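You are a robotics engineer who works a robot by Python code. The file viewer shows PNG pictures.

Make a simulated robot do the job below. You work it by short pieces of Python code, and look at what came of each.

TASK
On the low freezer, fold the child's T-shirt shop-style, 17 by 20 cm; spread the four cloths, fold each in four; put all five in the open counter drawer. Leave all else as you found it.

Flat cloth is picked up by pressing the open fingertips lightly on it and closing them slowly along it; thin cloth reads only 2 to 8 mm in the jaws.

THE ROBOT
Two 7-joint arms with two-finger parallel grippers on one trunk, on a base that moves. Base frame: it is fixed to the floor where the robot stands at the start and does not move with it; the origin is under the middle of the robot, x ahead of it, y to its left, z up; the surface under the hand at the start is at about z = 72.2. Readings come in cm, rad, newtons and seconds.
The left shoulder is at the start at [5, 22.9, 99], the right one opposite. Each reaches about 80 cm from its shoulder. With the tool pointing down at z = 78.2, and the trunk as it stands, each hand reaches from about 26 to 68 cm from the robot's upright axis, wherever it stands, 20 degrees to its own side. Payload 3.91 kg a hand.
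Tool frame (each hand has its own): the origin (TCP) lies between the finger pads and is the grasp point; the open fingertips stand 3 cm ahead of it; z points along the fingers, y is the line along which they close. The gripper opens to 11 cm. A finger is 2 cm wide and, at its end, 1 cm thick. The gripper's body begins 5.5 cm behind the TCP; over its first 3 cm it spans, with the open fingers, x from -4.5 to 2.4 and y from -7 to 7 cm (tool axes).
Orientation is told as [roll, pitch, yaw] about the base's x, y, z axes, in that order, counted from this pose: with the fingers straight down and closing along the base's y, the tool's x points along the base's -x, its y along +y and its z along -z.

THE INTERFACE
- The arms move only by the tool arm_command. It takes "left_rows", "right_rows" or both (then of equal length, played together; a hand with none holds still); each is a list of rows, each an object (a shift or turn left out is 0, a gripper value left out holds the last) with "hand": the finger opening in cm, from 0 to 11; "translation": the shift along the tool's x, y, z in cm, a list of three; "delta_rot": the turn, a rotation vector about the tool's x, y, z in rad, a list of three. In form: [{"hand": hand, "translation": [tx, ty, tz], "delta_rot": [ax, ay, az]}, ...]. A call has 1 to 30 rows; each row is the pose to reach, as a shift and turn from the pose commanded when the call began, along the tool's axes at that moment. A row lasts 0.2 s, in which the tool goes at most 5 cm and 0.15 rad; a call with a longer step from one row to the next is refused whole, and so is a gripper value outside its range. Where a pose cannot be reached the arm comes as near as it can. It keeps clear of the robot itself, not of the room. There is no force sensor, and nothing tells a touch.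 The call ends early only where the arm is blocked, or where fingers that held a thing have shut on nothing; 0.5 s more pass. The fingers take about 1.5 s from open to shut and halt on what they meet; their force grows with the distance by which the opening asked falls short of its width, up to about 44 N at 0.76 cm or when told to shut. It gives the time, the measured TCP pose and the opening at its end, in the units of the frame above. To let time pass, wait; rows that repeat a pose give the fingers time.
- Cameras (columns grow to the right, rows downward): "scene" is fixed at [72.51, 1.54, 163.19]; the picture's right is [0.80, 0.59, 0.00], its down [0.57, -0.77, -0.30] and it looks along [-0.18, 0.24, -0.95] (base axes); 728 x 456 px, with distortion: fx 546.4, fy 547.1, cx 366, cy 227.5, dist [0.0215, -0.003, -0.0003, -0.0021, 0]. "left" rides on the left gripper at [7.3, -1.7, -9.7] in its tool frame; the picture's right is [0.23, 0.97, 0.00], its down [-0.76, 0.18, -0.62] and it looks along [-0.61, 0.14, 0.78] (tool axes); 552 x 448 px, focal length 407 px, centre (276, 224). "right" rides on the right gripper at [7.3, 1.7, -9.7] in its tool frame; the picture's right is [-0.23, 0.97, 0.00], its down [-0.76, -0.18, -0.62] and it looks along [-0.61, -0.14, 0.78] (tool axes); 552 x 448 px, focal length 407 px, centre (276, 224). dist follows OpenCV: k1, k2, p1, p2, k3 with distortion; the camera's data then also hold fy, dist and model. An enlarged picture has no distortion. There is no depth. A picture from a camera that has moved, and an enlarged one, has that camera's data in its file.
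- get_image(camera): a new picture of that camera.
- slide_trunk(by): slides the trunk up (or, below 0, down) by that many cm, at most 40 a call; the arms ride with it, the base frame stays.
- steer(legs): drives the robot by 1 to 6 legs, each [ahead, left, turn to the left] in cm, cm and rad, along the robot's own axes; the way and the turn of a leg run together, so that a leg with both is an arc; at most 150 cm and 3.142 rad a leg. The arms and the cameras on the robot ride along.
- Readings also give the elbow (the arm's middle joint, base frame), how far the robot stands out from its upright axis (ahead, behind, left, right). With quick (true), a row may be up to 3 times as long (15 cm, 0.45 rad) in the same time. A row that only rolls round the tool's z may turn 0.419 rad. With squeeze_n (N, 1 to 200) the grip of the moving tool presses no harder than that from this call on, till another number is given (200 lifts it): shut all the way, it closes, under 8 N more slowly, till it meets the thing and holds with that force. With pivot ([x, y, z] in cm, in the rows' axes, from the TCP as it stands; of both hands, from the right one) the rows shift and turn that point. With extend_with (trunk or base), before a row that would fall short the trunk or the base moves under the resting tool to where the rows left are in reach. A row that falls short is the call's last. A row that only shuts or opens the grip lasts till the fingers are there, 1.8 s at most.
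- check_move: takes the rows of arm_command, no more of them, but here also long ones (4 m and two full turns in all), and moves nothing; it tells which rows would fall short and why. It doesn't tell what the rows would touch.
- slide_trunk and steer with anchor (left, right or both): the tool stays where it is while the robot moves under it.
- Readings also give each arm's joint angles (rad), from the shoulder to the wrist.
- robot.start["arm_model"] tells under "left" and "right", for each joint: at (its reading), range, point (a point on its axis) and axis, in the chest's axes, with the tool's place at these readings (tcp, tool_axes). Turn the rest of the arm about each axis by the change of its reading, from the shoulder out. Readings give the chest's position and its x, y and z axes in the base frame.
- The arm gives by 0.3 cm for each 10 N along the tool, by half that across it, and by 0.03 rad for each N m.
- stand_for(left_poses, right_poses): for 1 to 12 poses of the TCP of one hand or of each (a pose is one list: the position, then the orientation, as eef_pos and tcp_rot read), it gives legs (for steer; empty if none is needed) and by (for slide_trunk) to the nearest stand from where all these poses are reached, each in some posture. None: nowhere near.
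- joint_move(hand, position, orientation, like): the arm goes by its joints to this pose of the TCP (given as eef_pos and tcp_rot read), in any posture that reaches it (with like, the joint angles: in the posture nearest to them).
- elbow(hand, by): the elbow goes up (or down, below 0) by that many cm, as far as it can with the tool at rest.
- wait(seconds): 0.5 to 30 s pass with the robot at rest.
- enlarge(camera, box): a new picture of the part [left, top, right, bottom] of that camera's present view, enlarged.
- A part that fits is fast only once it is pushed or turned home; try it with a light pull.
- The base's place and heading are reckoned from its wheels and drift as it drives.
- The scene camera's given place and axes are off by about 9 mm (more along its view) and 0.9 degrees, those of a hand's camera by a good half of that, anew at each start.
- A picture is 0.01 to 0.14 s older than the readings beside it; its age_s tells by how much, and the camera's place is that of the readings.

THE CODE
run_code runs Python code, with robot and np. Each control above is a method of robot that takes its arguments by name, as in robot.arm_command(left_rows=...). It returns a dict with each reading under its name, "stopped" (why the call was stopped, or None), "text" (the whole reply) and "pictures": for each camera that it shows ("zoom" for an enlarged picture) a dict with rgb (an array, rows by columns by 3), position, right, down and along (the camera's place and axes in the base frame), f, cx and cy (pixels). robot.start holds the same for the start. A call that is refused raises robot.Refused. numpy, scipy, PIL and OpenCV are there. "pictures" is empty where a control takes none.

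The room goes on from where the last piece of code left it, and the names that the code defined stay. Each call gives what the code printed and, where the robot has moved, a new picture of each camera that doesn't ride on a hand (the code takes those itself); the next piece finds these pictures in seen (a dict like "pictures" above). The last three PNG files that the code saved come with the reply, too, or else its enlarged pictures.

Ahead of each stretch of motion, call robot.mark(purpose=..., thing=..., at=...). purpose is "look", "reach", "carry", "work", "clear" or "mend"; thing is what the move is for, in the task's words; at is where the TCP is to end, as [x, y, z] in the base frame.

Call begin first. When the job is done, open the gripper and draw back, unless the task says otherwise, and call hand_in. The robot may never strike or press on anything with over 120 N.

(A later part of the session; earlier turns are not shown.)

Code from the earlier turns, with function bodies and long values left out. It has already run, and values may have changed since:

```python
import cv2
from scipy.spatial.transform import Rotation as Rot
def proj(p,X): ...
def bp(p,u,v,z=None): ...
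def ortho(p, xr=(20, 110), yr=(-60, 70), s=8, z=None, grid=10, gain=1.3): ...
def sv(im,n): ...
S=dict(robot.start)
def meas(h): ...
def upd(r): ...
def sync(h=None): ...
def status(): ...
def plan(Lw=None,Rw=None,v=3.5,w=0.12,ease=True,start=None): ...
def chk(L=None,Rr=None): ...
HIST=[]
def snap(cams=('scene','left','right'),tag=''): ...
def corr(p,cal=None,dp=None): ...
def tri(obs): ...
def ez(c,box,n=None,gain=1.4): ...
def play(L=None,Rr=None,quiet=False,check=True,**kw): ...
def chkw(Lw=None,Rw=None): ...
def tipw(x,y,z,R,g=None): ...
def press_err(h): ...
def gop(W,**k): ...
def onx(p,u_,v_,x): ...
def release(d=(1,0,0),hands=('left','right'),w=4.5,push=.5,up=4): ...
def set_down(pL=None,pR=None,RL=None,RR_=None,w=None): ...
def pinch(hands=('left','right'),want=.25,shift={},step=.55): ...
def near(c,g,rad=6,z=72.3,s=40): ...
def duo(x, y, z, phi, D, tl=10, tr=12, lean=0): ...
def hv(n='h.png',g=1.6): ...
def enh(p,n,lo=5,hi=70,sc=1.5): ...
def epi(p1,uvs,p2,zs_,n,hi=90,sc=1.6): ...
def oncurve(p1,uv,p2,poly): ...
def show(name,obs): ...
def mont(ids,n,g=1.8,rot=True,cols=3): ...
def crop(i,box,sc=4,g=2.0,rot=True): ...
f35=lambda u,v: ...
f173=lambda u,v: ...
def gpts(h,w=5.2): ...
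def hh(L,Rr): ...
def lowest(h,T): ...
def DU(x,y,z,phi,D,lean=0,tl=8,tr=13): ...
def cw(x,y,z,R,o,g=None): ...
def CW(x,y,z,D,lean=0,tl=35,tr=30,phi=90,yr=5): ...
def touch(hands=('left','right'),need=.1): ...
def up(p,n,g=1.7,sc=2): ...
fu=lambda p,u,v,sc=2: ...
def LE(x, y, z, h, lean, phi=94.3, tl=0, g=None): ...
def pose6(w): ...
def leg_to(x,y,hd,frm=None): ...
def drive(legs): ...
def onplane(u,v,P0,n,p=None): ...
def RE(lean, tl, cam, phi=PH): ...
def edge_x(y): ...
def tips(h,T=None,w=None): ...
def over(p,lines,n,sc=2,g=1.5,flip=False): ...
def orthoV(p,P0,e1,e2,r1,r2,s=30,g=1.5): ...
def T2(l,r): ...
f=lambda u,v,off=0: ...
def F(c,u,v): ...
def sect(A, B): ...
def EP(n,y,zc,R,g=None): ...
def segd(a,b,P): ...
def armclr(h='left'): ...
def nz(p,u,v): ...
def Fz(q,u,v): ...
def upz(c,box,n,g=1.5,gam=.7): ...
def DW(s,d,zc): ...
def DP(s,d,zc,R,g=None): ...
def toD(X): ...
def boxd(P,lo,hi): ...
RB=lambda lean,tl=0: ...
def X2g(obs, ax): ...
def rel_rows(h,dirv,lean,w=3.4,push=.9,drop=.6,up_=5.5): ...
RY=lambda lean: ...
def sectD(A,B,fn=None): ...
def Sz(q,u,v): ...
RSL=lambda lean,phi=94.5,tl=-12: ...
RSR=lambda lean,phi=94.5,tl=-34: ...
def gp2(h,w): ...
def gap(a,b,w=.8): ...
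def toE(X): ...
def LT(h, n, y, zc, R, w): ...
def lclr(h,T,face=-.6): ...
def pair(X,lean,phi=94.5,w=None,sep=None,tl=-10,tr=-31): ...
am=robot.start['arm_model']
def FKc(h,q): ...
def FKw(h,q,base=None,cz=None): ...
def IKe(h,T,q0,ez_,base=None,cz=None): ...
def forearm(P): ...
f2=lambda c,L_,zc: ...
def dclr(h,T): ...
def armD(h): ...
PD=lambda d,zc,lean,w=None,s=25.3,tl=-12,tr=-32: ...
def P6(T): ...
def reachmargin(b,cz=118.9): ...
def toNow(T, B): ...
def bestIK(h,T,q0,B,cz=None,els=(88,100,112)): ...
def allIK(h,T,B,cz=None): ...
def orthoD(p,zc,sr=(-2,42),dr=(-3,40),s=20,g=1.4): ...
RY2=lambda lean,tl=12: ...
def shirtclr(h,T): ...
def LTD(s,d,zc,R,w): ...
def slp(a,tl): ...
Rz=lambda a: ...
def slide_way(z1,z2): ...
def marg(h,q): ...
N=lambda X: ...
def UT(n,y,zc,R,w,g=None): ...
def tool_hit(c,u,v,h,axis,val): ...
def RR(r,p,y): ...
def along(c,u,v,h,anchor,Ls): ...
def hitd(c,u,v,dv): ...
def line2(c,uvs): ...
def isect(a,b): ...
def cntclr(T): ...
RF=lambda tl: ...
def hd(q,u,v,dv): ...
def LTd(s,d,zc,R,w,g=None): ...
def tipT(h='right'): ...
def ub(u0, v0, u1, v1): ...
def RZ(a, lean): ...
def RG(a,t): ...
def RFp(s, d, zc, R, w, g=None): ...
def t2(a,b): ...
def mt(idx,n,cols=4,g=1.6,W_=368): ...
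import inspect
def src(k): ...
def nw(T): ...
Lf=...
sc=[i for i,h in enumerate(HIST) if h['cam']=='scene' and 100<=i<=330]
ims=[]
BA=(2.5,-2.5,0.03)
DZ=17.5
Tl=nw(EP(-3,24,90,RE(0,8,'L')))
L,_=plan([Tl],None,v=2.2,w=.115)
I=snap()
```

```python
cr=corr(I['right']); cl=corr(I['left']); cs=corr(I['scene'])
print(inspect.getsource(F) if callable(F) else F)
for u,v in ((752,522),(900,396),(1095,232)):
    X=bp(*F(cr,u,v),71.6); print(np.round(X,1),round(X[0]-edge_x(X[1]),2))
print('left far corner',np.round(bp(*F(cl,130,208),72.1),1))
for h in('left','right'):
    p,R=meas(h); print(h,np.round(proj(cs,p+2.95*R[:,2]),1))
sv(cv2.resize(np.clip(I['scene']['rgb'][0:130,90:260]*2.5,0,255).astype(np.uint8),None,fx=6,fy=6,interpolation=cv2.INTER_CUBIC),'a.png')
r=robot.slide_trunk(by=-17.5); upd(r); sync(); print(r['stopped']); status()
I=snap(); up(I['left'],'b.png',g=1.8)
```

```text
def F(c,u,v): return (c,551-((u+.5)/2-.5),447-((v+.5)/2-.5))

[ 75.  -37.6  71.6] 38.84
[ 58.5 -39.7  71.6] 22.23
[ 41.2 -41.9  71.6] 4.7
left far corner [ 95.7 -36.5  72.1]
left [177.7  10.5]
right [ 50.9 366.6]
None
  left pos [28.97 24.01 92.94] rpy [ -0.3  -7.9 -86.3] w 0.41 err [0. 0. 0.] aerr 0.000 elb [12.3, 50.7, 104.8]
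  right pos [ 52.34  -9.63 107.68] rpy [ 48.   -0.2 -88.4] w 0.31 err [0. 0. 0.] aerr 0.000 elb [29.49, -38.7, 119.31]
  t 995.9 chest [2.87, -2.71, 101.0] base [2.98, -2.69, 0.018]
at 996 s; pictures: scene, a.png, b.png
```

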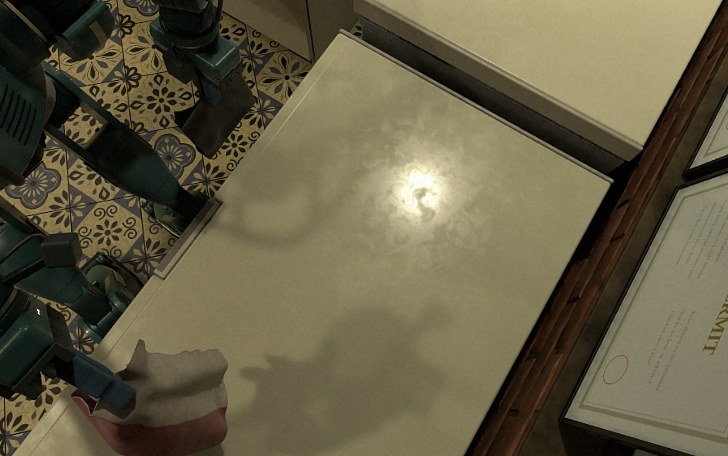

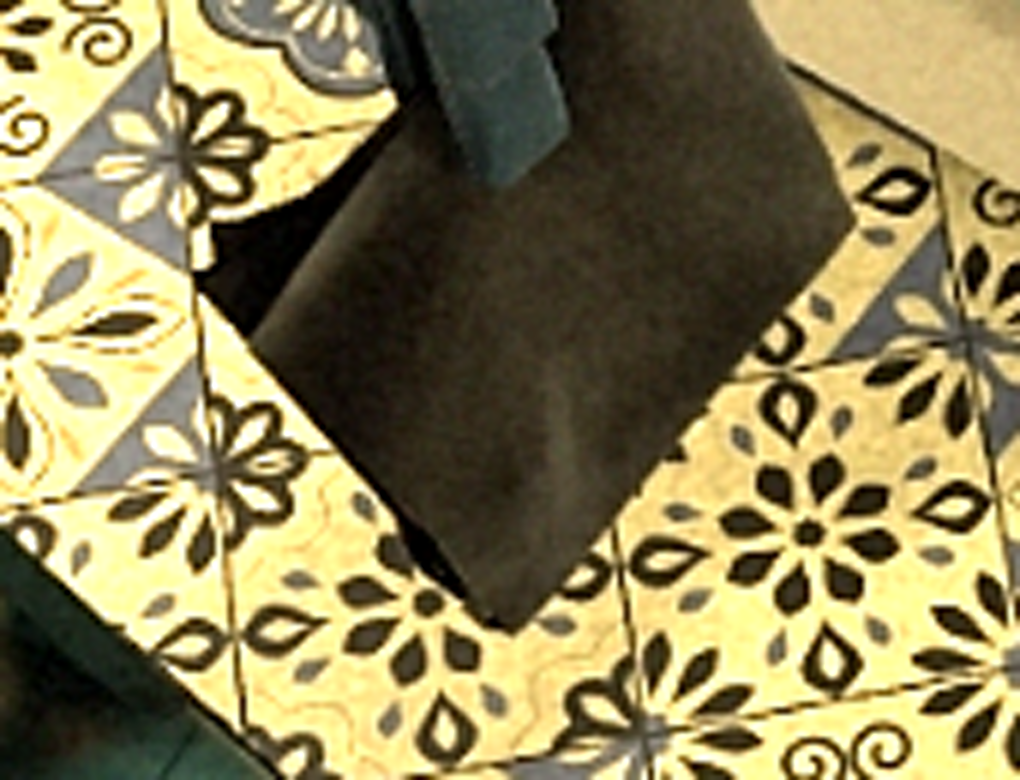

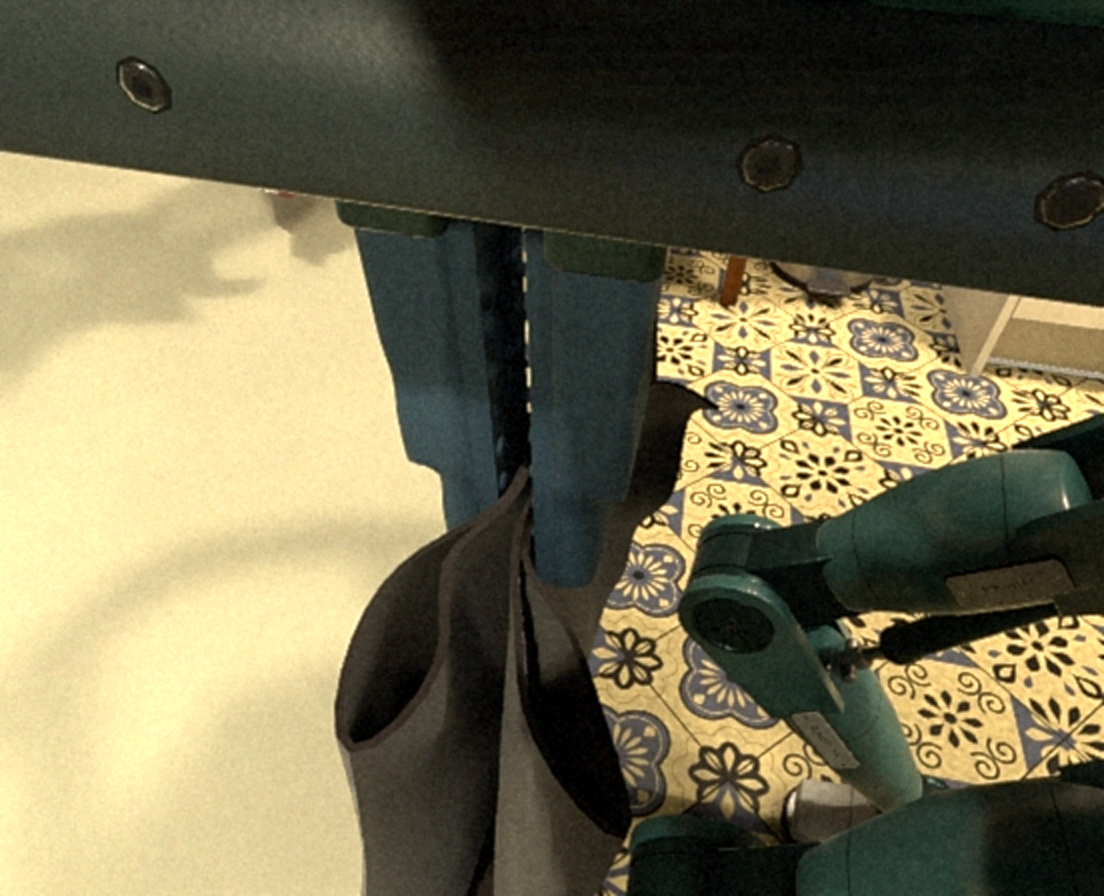

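```python
cs=corr(I['scene'])
def fingpts(h):
    p,R=meas(h); w=S[h+'_gripper_width']
    return np.array([p+R@np.array([x,s_*(w/2+t_),2.95]) for s_ in(-1,1) for x in(-1,1) for t_ in(0,1.0)])
pz=corr(ez('scene',[70,340,170,430],None)); im=np.clip(pz['rgb']*2.6,0,255).astype(np.uint8).copy(); print(im.shape)
for u,v in proj(pz,fingpts('right')): cv2.circle(im,(int(u),int(v)),2,(255,255,0),-1)
pz2=corr(ez('scene',[160,40,260,130],None)); im2=np.clip(pz2['rgb']*3.,0,255).astype(np.uint8).copy()
for u,v in proj(pz2,fingpts('left')): cv2.circle(im2,(int(u),int(v)),2,(255,255,0),-1)
sv(cv2.resize(np.hstack([im,im2]),None,fx=1.4,fy=1.4),'a.png')
print(np.round(proj(pz,fingpts('right'))*1.4)); print(np.round(proj(pz2,fingpts('left'))*1.4))
a=ortho(corr(I['left']),(25,100),(-50,40),8,72.1,5,1.4); b=ortho(corr(I['right']),(25,100),(-50,40),8,72.1,5,1.4)
sv(np.hstack([a,b]),'o.png')
```

```text
(453, 728, 3)
[[633. 312.]
 [618. 285.]
 [729. 193.]
 [713. 168.]
 [638. 321.]
 [654. 349.]
 [735. 201.]
 [752. 227.]]
[[507. 375.]
 [470. 352.]
 [568. 314.]
 [531. 291.]
 [523. 385.]
 [560. 408.]
 [584. 323.]
 [621. 346.]]
at 996 s; pictures: o.png
```

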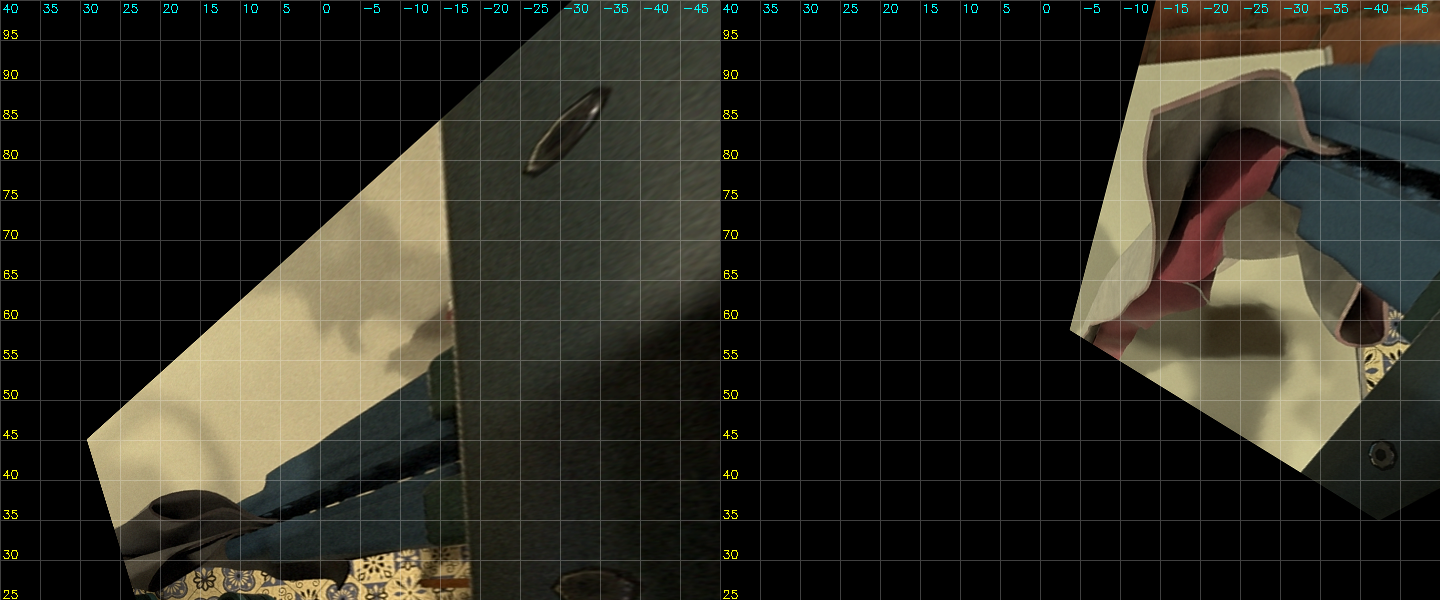

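```python
sv(im,'a.png'); sv(im2,'b.png')
print(np.round(proj(pz,fingpts('right')))); print(np.round(proj(pz2,fingpts('left'))))
```

```text
[[452. 223.]
 [442. 204.]
 [521. 138.]
 [509. 120.]
 [456. 229.]
 [467. 249.]
 [525. 144.]
 [537. 162.]]
[[362. 268.]
 [336. 251.]
 [406. 224.]
 [380. 208.]
 [373. 275.]
 [400. 292.]
 [417. 231.]
 [444. 247.]]
at 996 s; pictures: a.png, b.png
```

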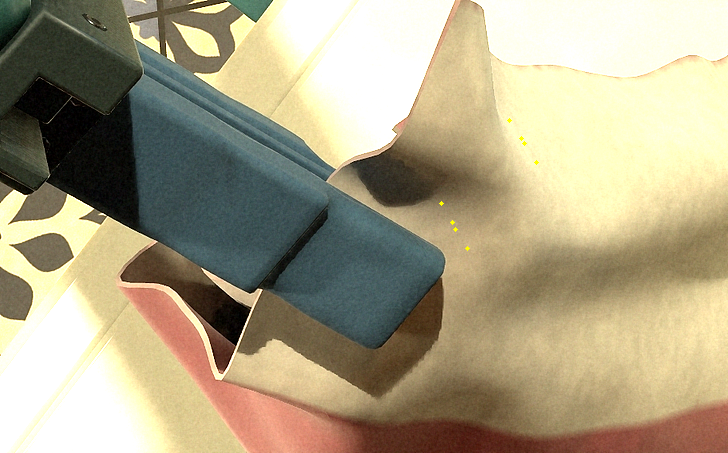

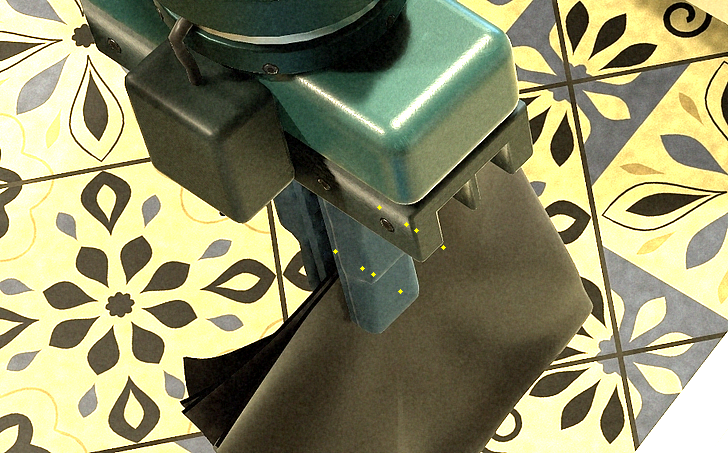

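```python
DRF=dict(th=.02,Pc=np.array([42,7,0.]),d=np.array([.05,1.95,0]))
def cs2(p):
    q=corr(p); A=Rot.from_euler('z',DRF['th']).as_matrix()
    q['position']=A@(q['position']-DRF['Pc'])+DRF['Pc']+DRF['d']
    for k in('right','down','along'): q[k]=A@q[k]
    return q
def edge_x(y): return 33.56-0.0986*y
PE=95.6
robot.mark(purpose='carry',thing='folded brown cloth (set down at the lid edge to free the hand)',at=[42,25,75.7])
yb=25
Lw=[EP(-3,yb-.5,83,RE(-8,6,'L',PE)),EP(-1.5,yb-.3,80.3,RE(-18,5,'L',PE)),EP(4,yb+.2,78.6,RE(-32,3,'L',PE)),EP(8.0,yb+.6,77.0,RE(-44,2,'L',PE))]
L,_=plan(Lw,None,v=1.8); print(len(L),hh(L,None).min())
play(L,None); print(armclr())
I=snap(); up(I['left'],'a.png',g=1.8)
def zs(box,n,g=2.,gam=.75):
    p=ez('scene',box,None); sv(cv2.resize(np.clip((p['rgb']/255.)**gam*255*g,0,255).astype(np.uint8),None,fx=1.5,fy=1.5,interpolation=cv2.INTER_CUBIC),n); return cs2(p)
pz=zs([200,70,340,190],'b.png',1.5)
```

```text
14 25.4
  left pos [41.05 25.87 79.11] rpy [-44.   -1.5 -83.3] w 0.41 err [-0.01 -0.03 -0.01] aerr 0.005 elb [29.79, 41.8, 103.39]
  right pos [ 52.32  -9.63 107.58] rpy [ 48.   -0.2 -88.4] w 0.31 err [-0.02  0.   -0.1 ] aerr 0.000 elb [29.49, -38.7, 119.31]
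  t 999.1 chest [2.87, -2.71, 100.98] base [2.98, -2.69, 0.018]
31.8
at 999 s; pictures: scene, a.png, b.png
```

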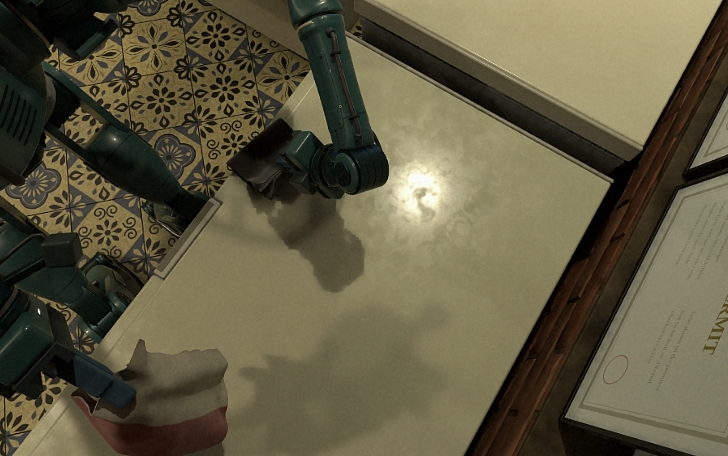

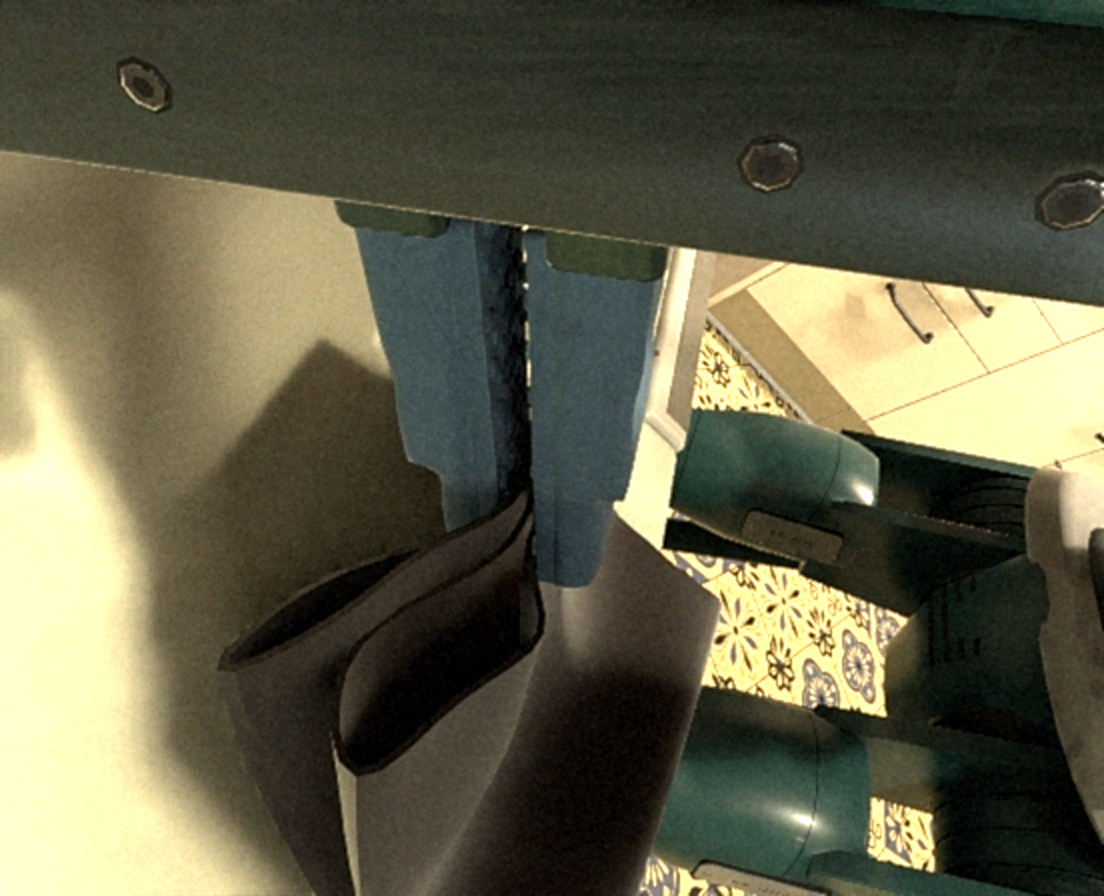

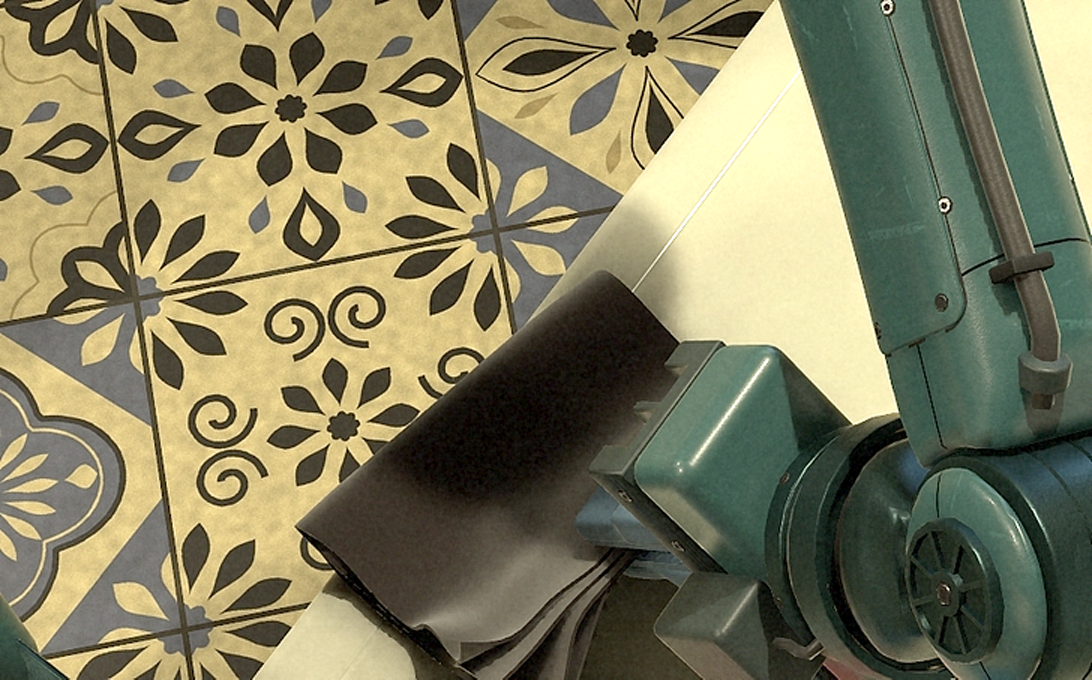

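```python
pz2=zs([225,150,305,210],'a.png',2.2,.7)
def zb(p,L_,z_): return [np.round(bp(p,(u+.5)/1.5-.5,(v+.5)/1.5-.5,z_)[:2],2).tolist() for u,v in L_]
print('spine',zb(pz,((297,527),(603,270)),72.7))
E_=zb(pz,((250,680),(330,575),(545,305),(778,0)),71.7); print('edge',E_,[round(x-edge_x(y),2) for x,y in E_])
cl=corr(I['left']); E_=[bp(*F(cl,u,v),71.7) for u,v in((664,545),(680,455),(645,890))]; print([ (np.round(X[:2],1),round(X[0]-edge_x(X[1]),2)) for X in E_])
print('spine corner',tri([F(cl,719,597),(pz,297/1.5,527/1.5)]))
sv(ortho(cs2(I['scene']),(24,50),(12,40),s=30,z=72.6,grid=2,gain=2.2),'o.png')
```

```text
spine [[29.63, 20.63], [31.25, 33.4]]
edge [[31.52, 16.07], [31.08, 20.25], [30.14, 31.6], [28.76, 45.04]] [-0.46, -0.48, -0.3, -0.36]
[(array([31.2, 18. ]), np.float64(-0.6)), (array([31.5, 14.1]), np.float64(-0.66)), (array([28.9, 27.6]), np.float64(-1.92))]
spine corner (array([30.43993533, 20.31469663, 73.94643693]), [0.19, 0.19])
at 999 s; pictures: a.png, o.png
```

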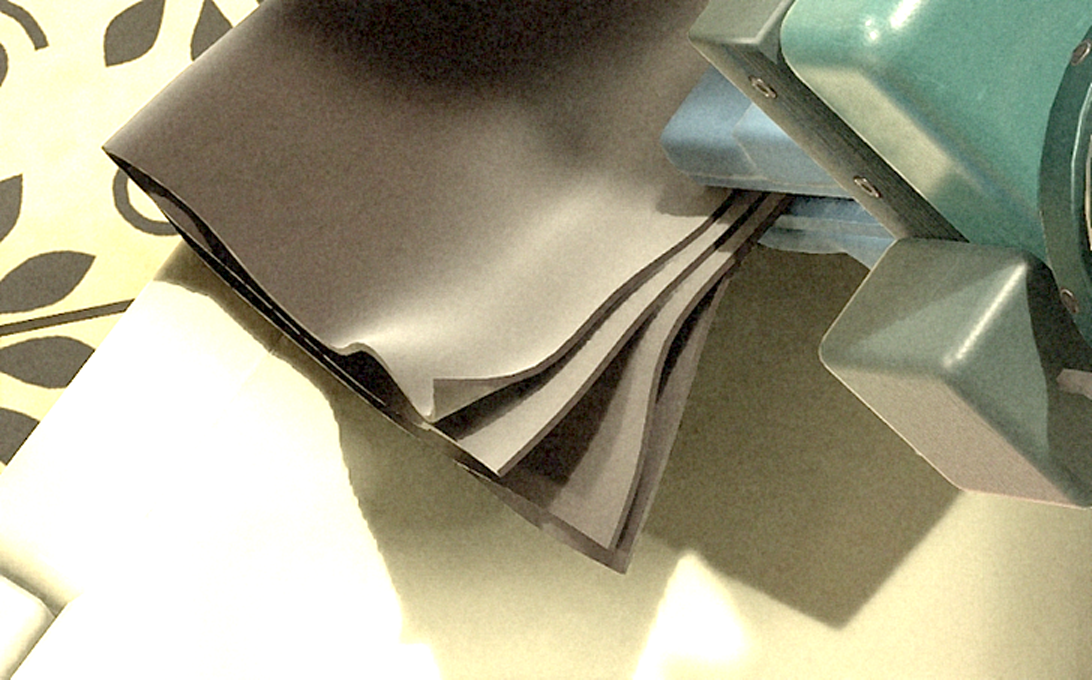

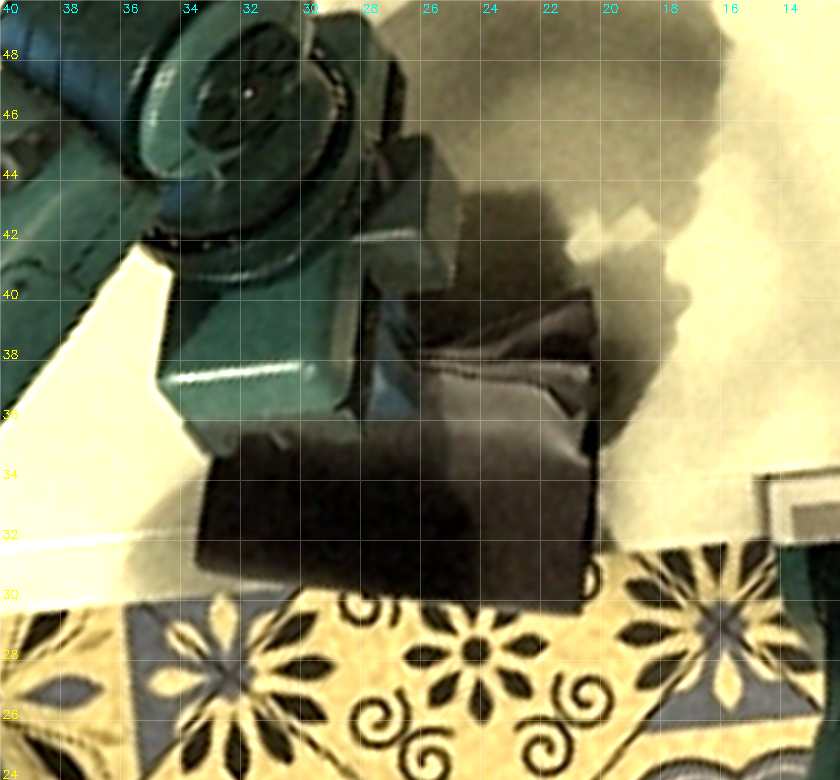

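```python
Lw=[EP(8.3,25.6,75.2,RE(-46,1,'L',PE+7)),EP(8.3,25.6,73.6,RE(-47,0,'L',PE+12))]
L,_=plan(Lw,None,v=.9,w=.06); print(len(L),lclr('left',L).min(0))
play(L,None)
I=snap(); up(I['left'],'a.png',g=1.8)
pz=zs([205,100,325,215],'b.png',1.9,.7)
sv(ortho(cs2(I['scene']),(24,50),(12,40),s=30,z=72.8,grid=2,gain=2.2),'o.png')
```

```text
5 [0.62 9.01 2.14]
  left pos [41.38 26.22 75.66] rpy [-47.1  -0.2 -72.4] w 0.41 err [-0.01 -0.03  0.05] aerr 0.004 elb [29.89, 41.81, 101.5]
  right pos [ 52.32  -9.64 107.58] rpy [ 48.   -0.2 -88.4] w 0.31 err [-0.02 -0.01 -0.1 ] aerr 0.000 elb [29.49, -38.7, 119.21]
  t 1000.9 chest [2.87, -2.72, 100.9] base [2.98, -2.69, 0.018]
at 1001 s; pictures: scene, a.png, b.png, o.png
```

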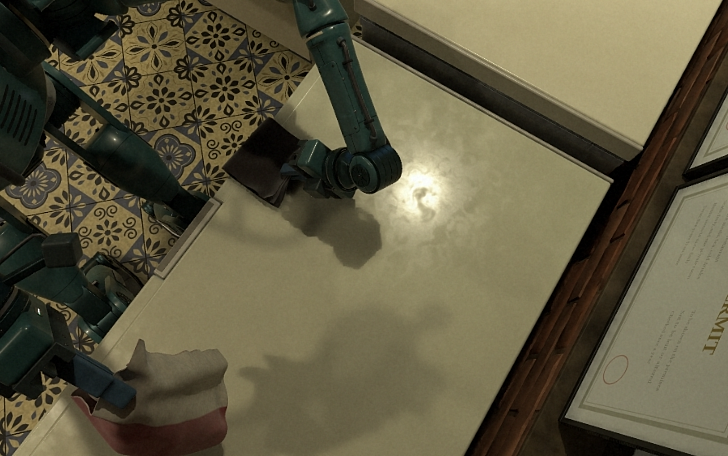

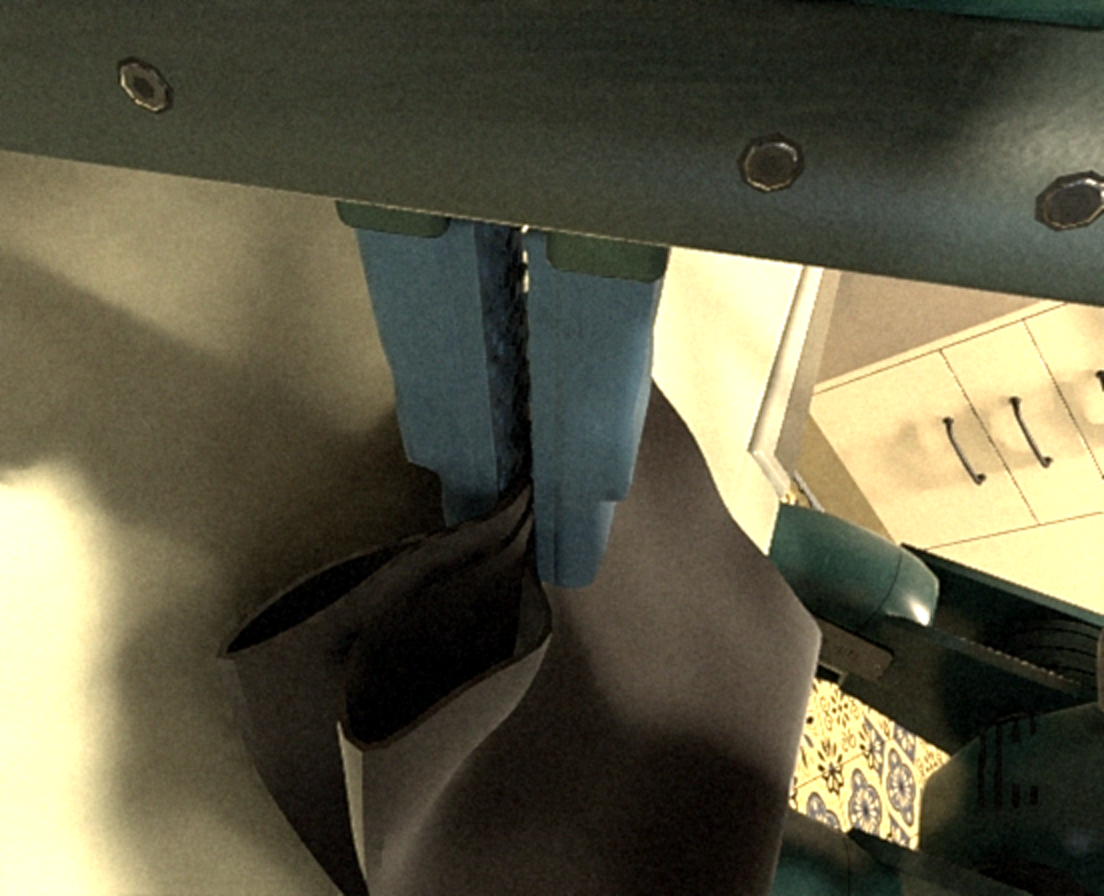

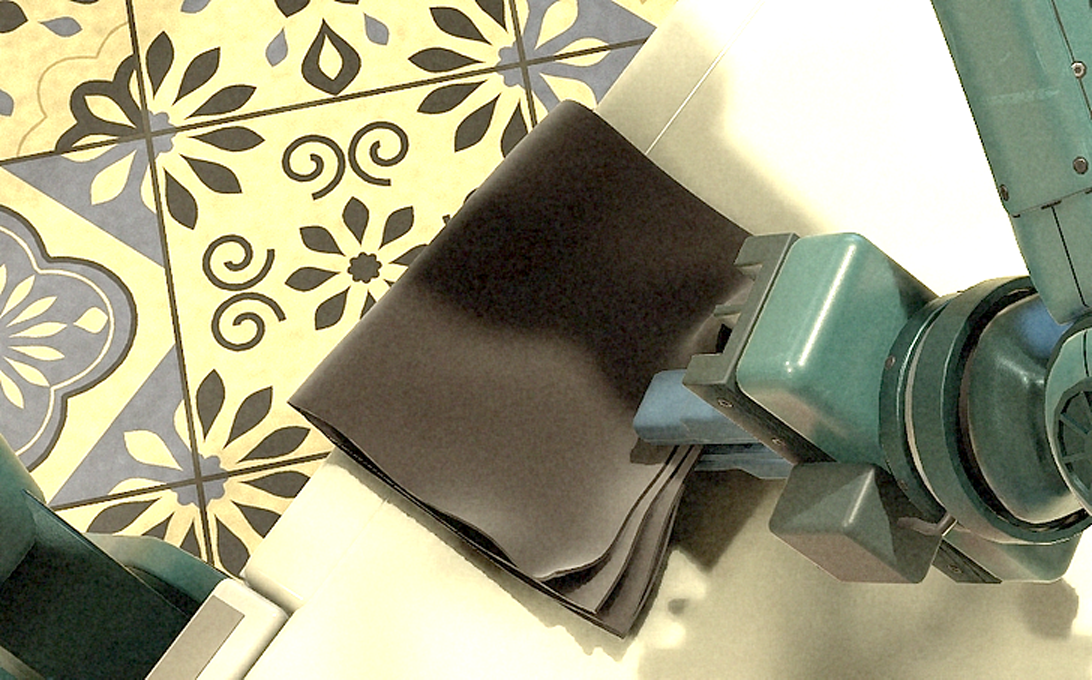

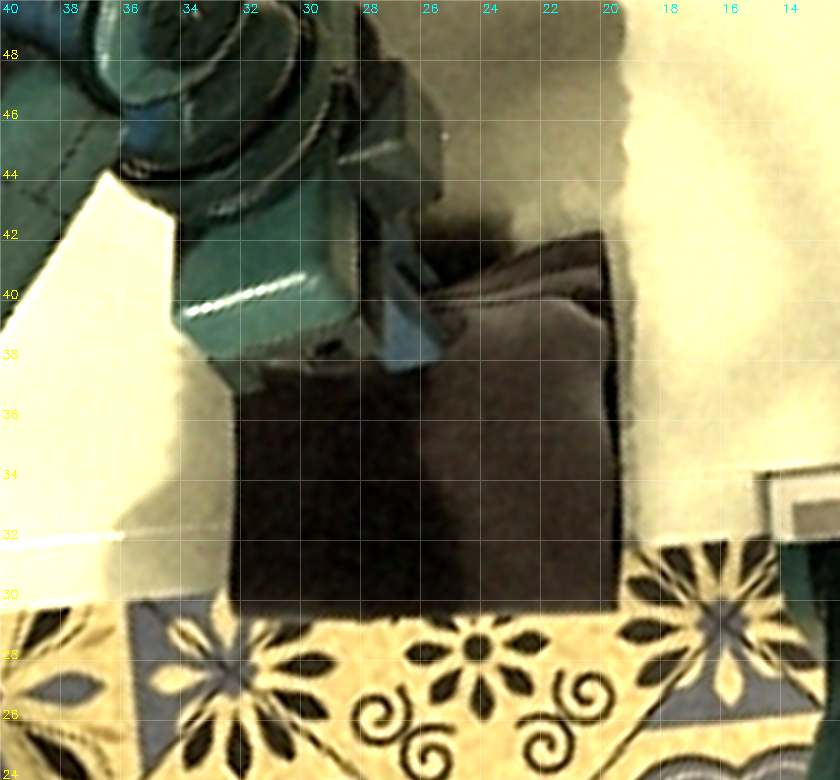

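```python
Lw=[EP(6.65,25.5,73.45,RE(-47,0,'L',PE+16))]
L,_=plan(Lw,None,v=.7,w=.05); print(len(L),lclr('left',L).min(0))
play(L,None,quiet=True)
robot.mark(purpose='clear',thing='folded brown cloth',at=[45,27,83])
dv=np.array([np.cos(np.radians(18)),np.sin(np.radians(18)),0])
T=rel_rows('left',dv,47,w=3.2,push=1.0,drop=0.0,up_=5.5)[1:]; print(lclr('left',T).min(0))
play(T,None)
I=snap(); up(I['left'],'a.png',g=1.8)
pz=zs([205,100,325,215],'b.png',1.9,.7)
sv(ortho(cs2(I['scene']),(24,50),(12,40),s=30,z=72.8,grid=2,gain=2.2),'o.png')
```

```text
4 [0.47 8.86 1.99]
[0.33 9.22 2.36]
  left pos [42.58 27.19 82.  ] rpy [-47.   -0.3 -68.5] w 3.22 err [ 0.02 -0.03  0.01] aerr 0.005 elb [28.7, 42.79, 103.91]
  right pos [ 52.33  -9.63 107.57] rpy [ 48.   -0.2 -88.4] w 0.31 err [-0.01  0.   -0.11] aerr 0.000 elb [29.48, -38.8, 119.29]
  t 1004.1 chest [2.9, -2.71, 100.94] base [2.98, -2.69, 0.018]
at 1004 s; pictures: scene, a.png, b.png, o.png
```

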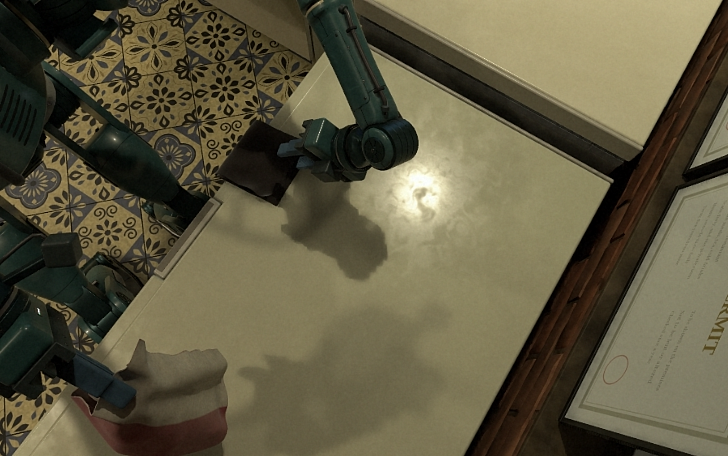

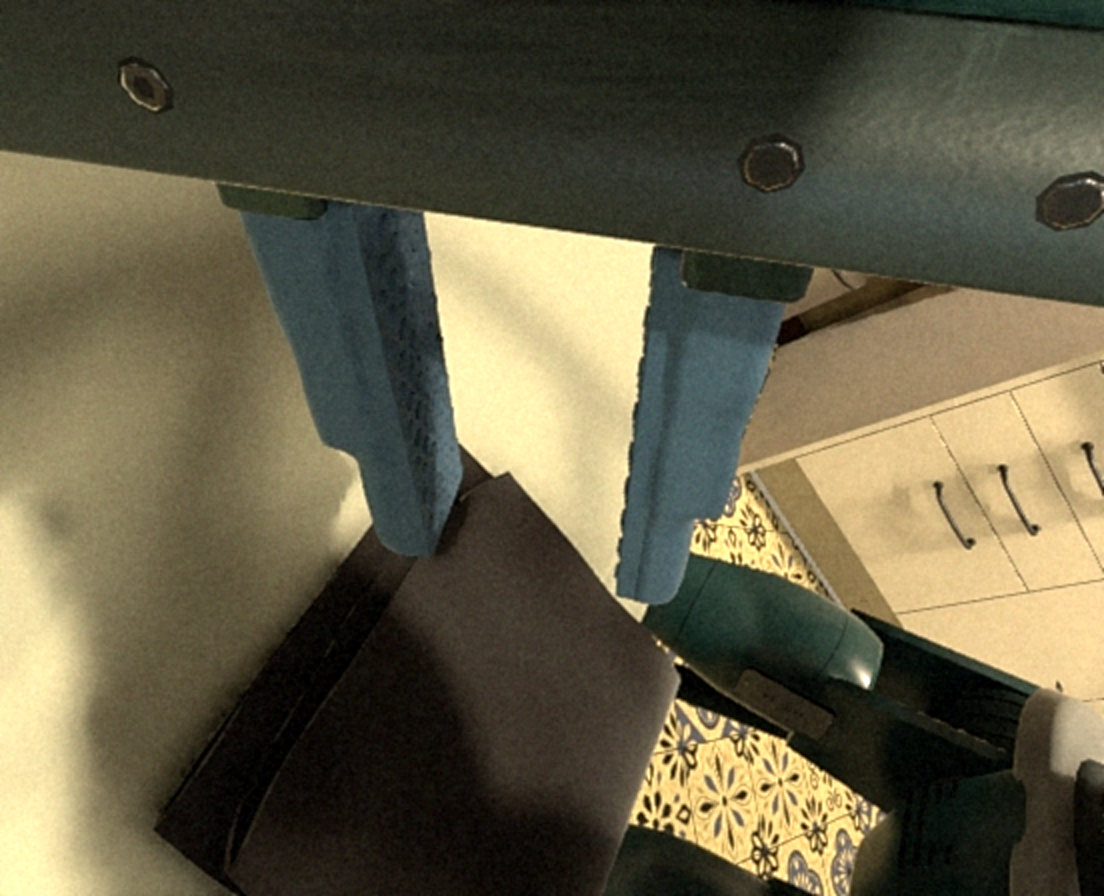

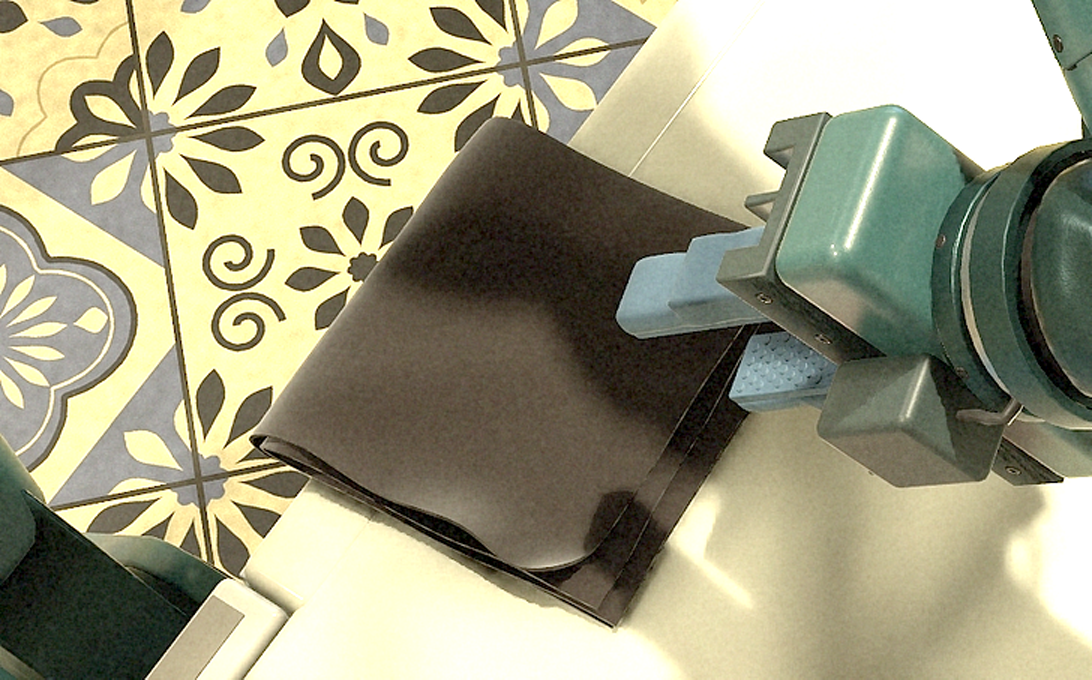

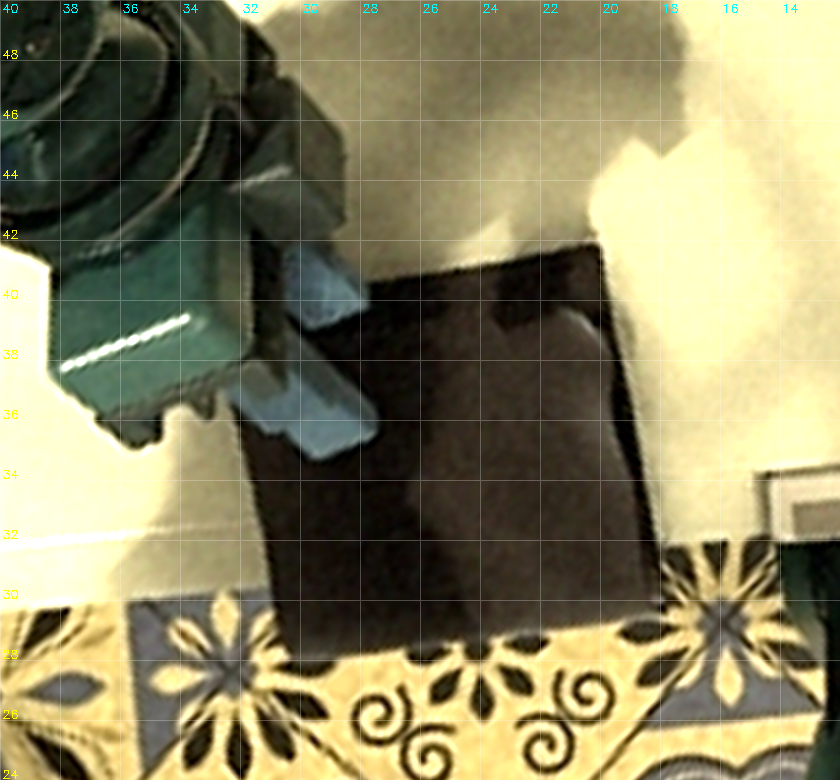

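```python
robot.mark(purpose='mend',thing='striped cloth (lay it flat to open the rolled edge)',at=[50,-17,75.8])
Rw=[tipw(52.5,4,104,RE(18,0,'L',45)),tipw(50.3,12.5,101.5,RE(-12,0,'L',6)),tipw(50.2,8,97.5,RE(-22,0,'L',3)),tipw(50.4,-2,88,RE(-33,0,'L',2)),tipw(50.6,-10.5,79,RE(-40,0,'L',2)),tipw(50.7,-13.2,76.6,RE(-43,0,'L',2))]
Lw=[tipw(42,29,85,RE(-32,5,'L',106)),tipw(44,31,88,RE(-15,10,'L',98)),tipw(45,30.5,88,RE(-8,12,'L',95)),tipw(46.5,28,87,RE(-3,12,'L',93)),tipw(47.5,25,86,RE(0,12,'L',92)),tipw(48,24,85.5,RE(0,12,'L',92))]
L,Rr=plan(Lw,Rw,v=2.6,w=.12); print(len(L),hh(L,Rr).min(),lclr('right',Rr).min(0),lclr('left',L).min(0),chk(L,Rr))
```

```text
31 13.0 [ 3.68 10.29  5.91] [ 6.09 15.69  8.87] every row is in reach
at 1004 s; pictures: scene
```

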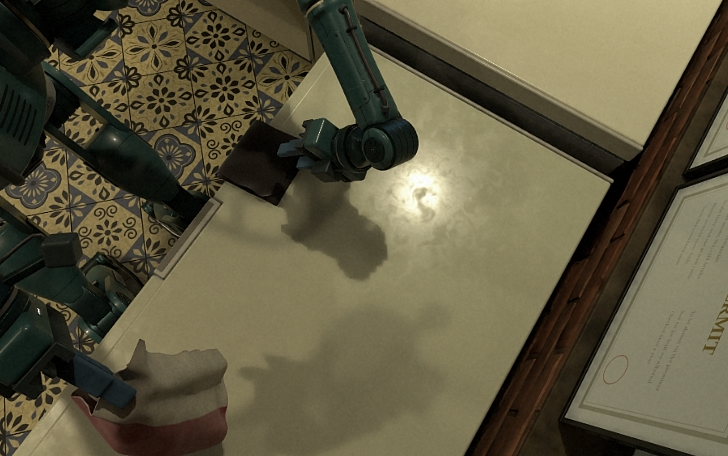

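```python
L,Rr=plan(Lw[:2],Rw[:2],v=2.8,w=.125); print(len(L))
play(L,Rr)
I=snap(); up(I['left'],'a.png',g=1.5); up(I['right'],'b.png',g=1.4)
```

```text
16
  left pos [44.62 31.57 90.77] rpy [-15.   -9.8 -79.6] w 3.22 err [-0.05 -0.04 -0.04] aerr 0.005 elb [21.31, 47.3, 107.49]
  right pos [ 50.33  11.85 104.27] rpy [ -12.3   -0.2 -174. ] w 0.31 err [-0.03 -0.04 -0.12] aerr 0.007 elb [34.5, -15.99, 114.3]
  t 1007.7 chest [2.88, -2.72, 100.89] base [2.98, -2.69, 0.018]
at 1008 s; pictures: scene, a.png, b.png
```

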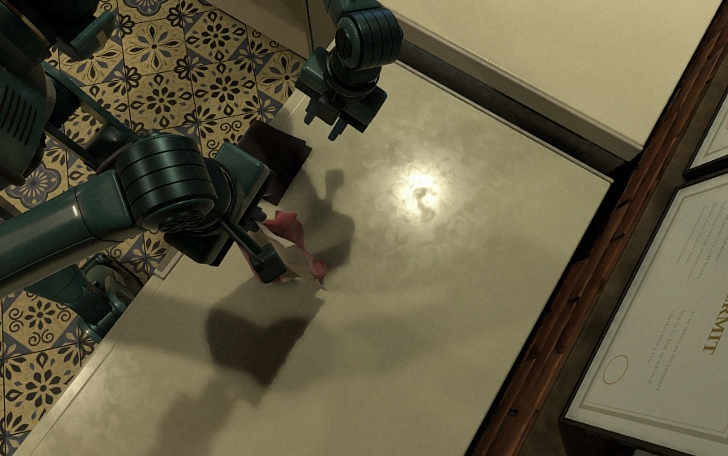

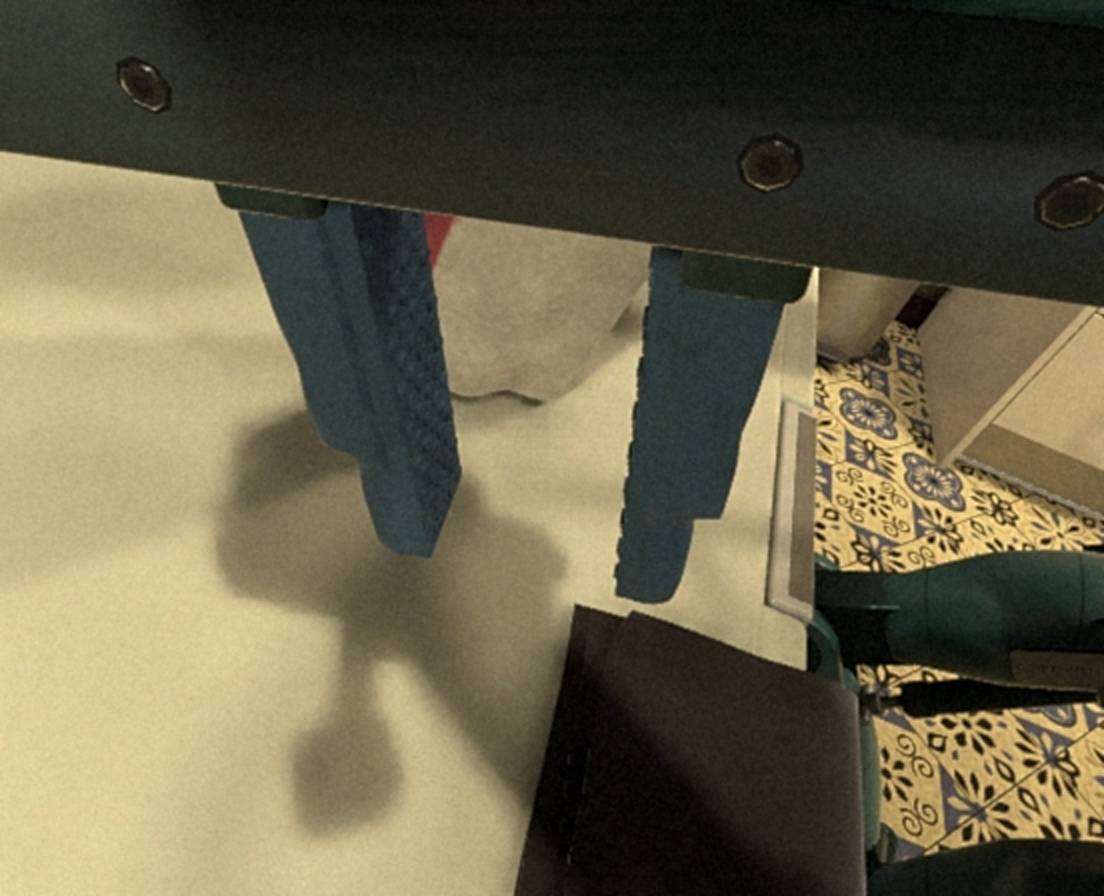

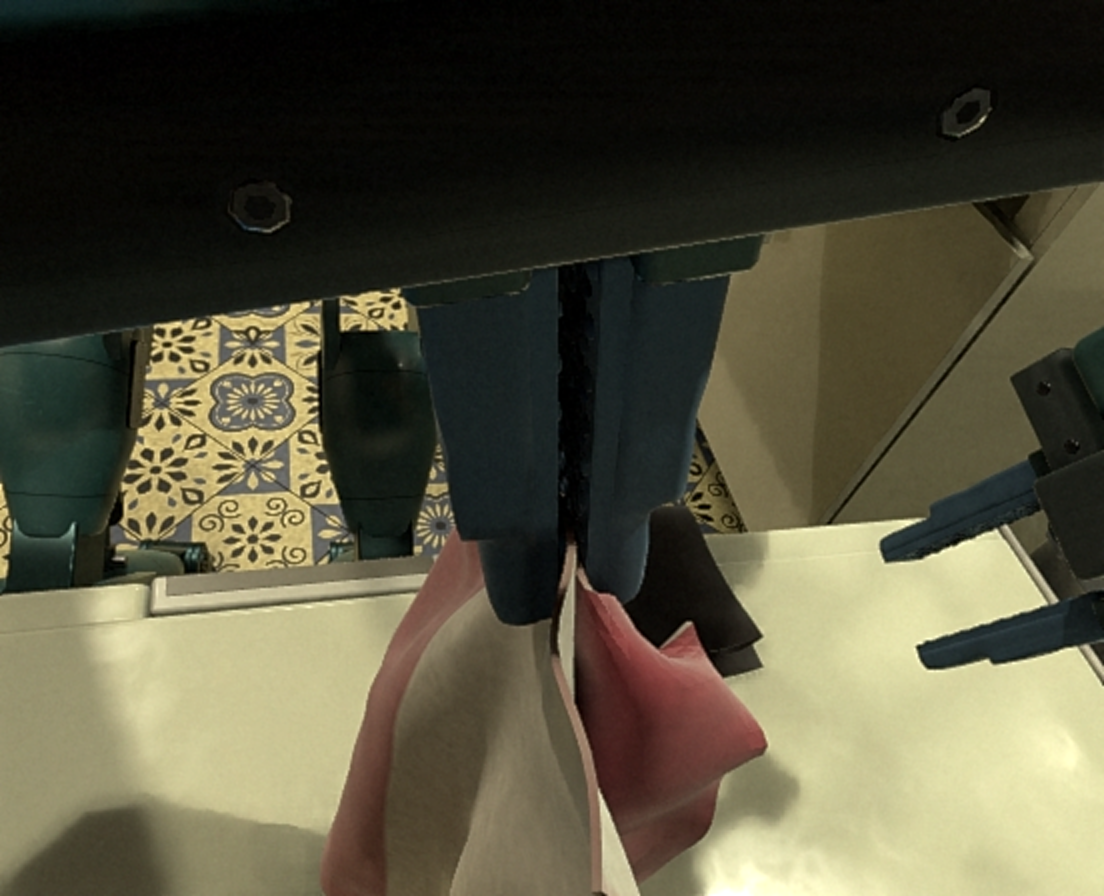

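```python
pz=zs([240,195,350,305],'a.png',1.7,.75)
pl=upz('left',ub(380,180,760,480),'b.png',1.4)
```

```text
at 1010 s; pictures: a.png, b.png
```

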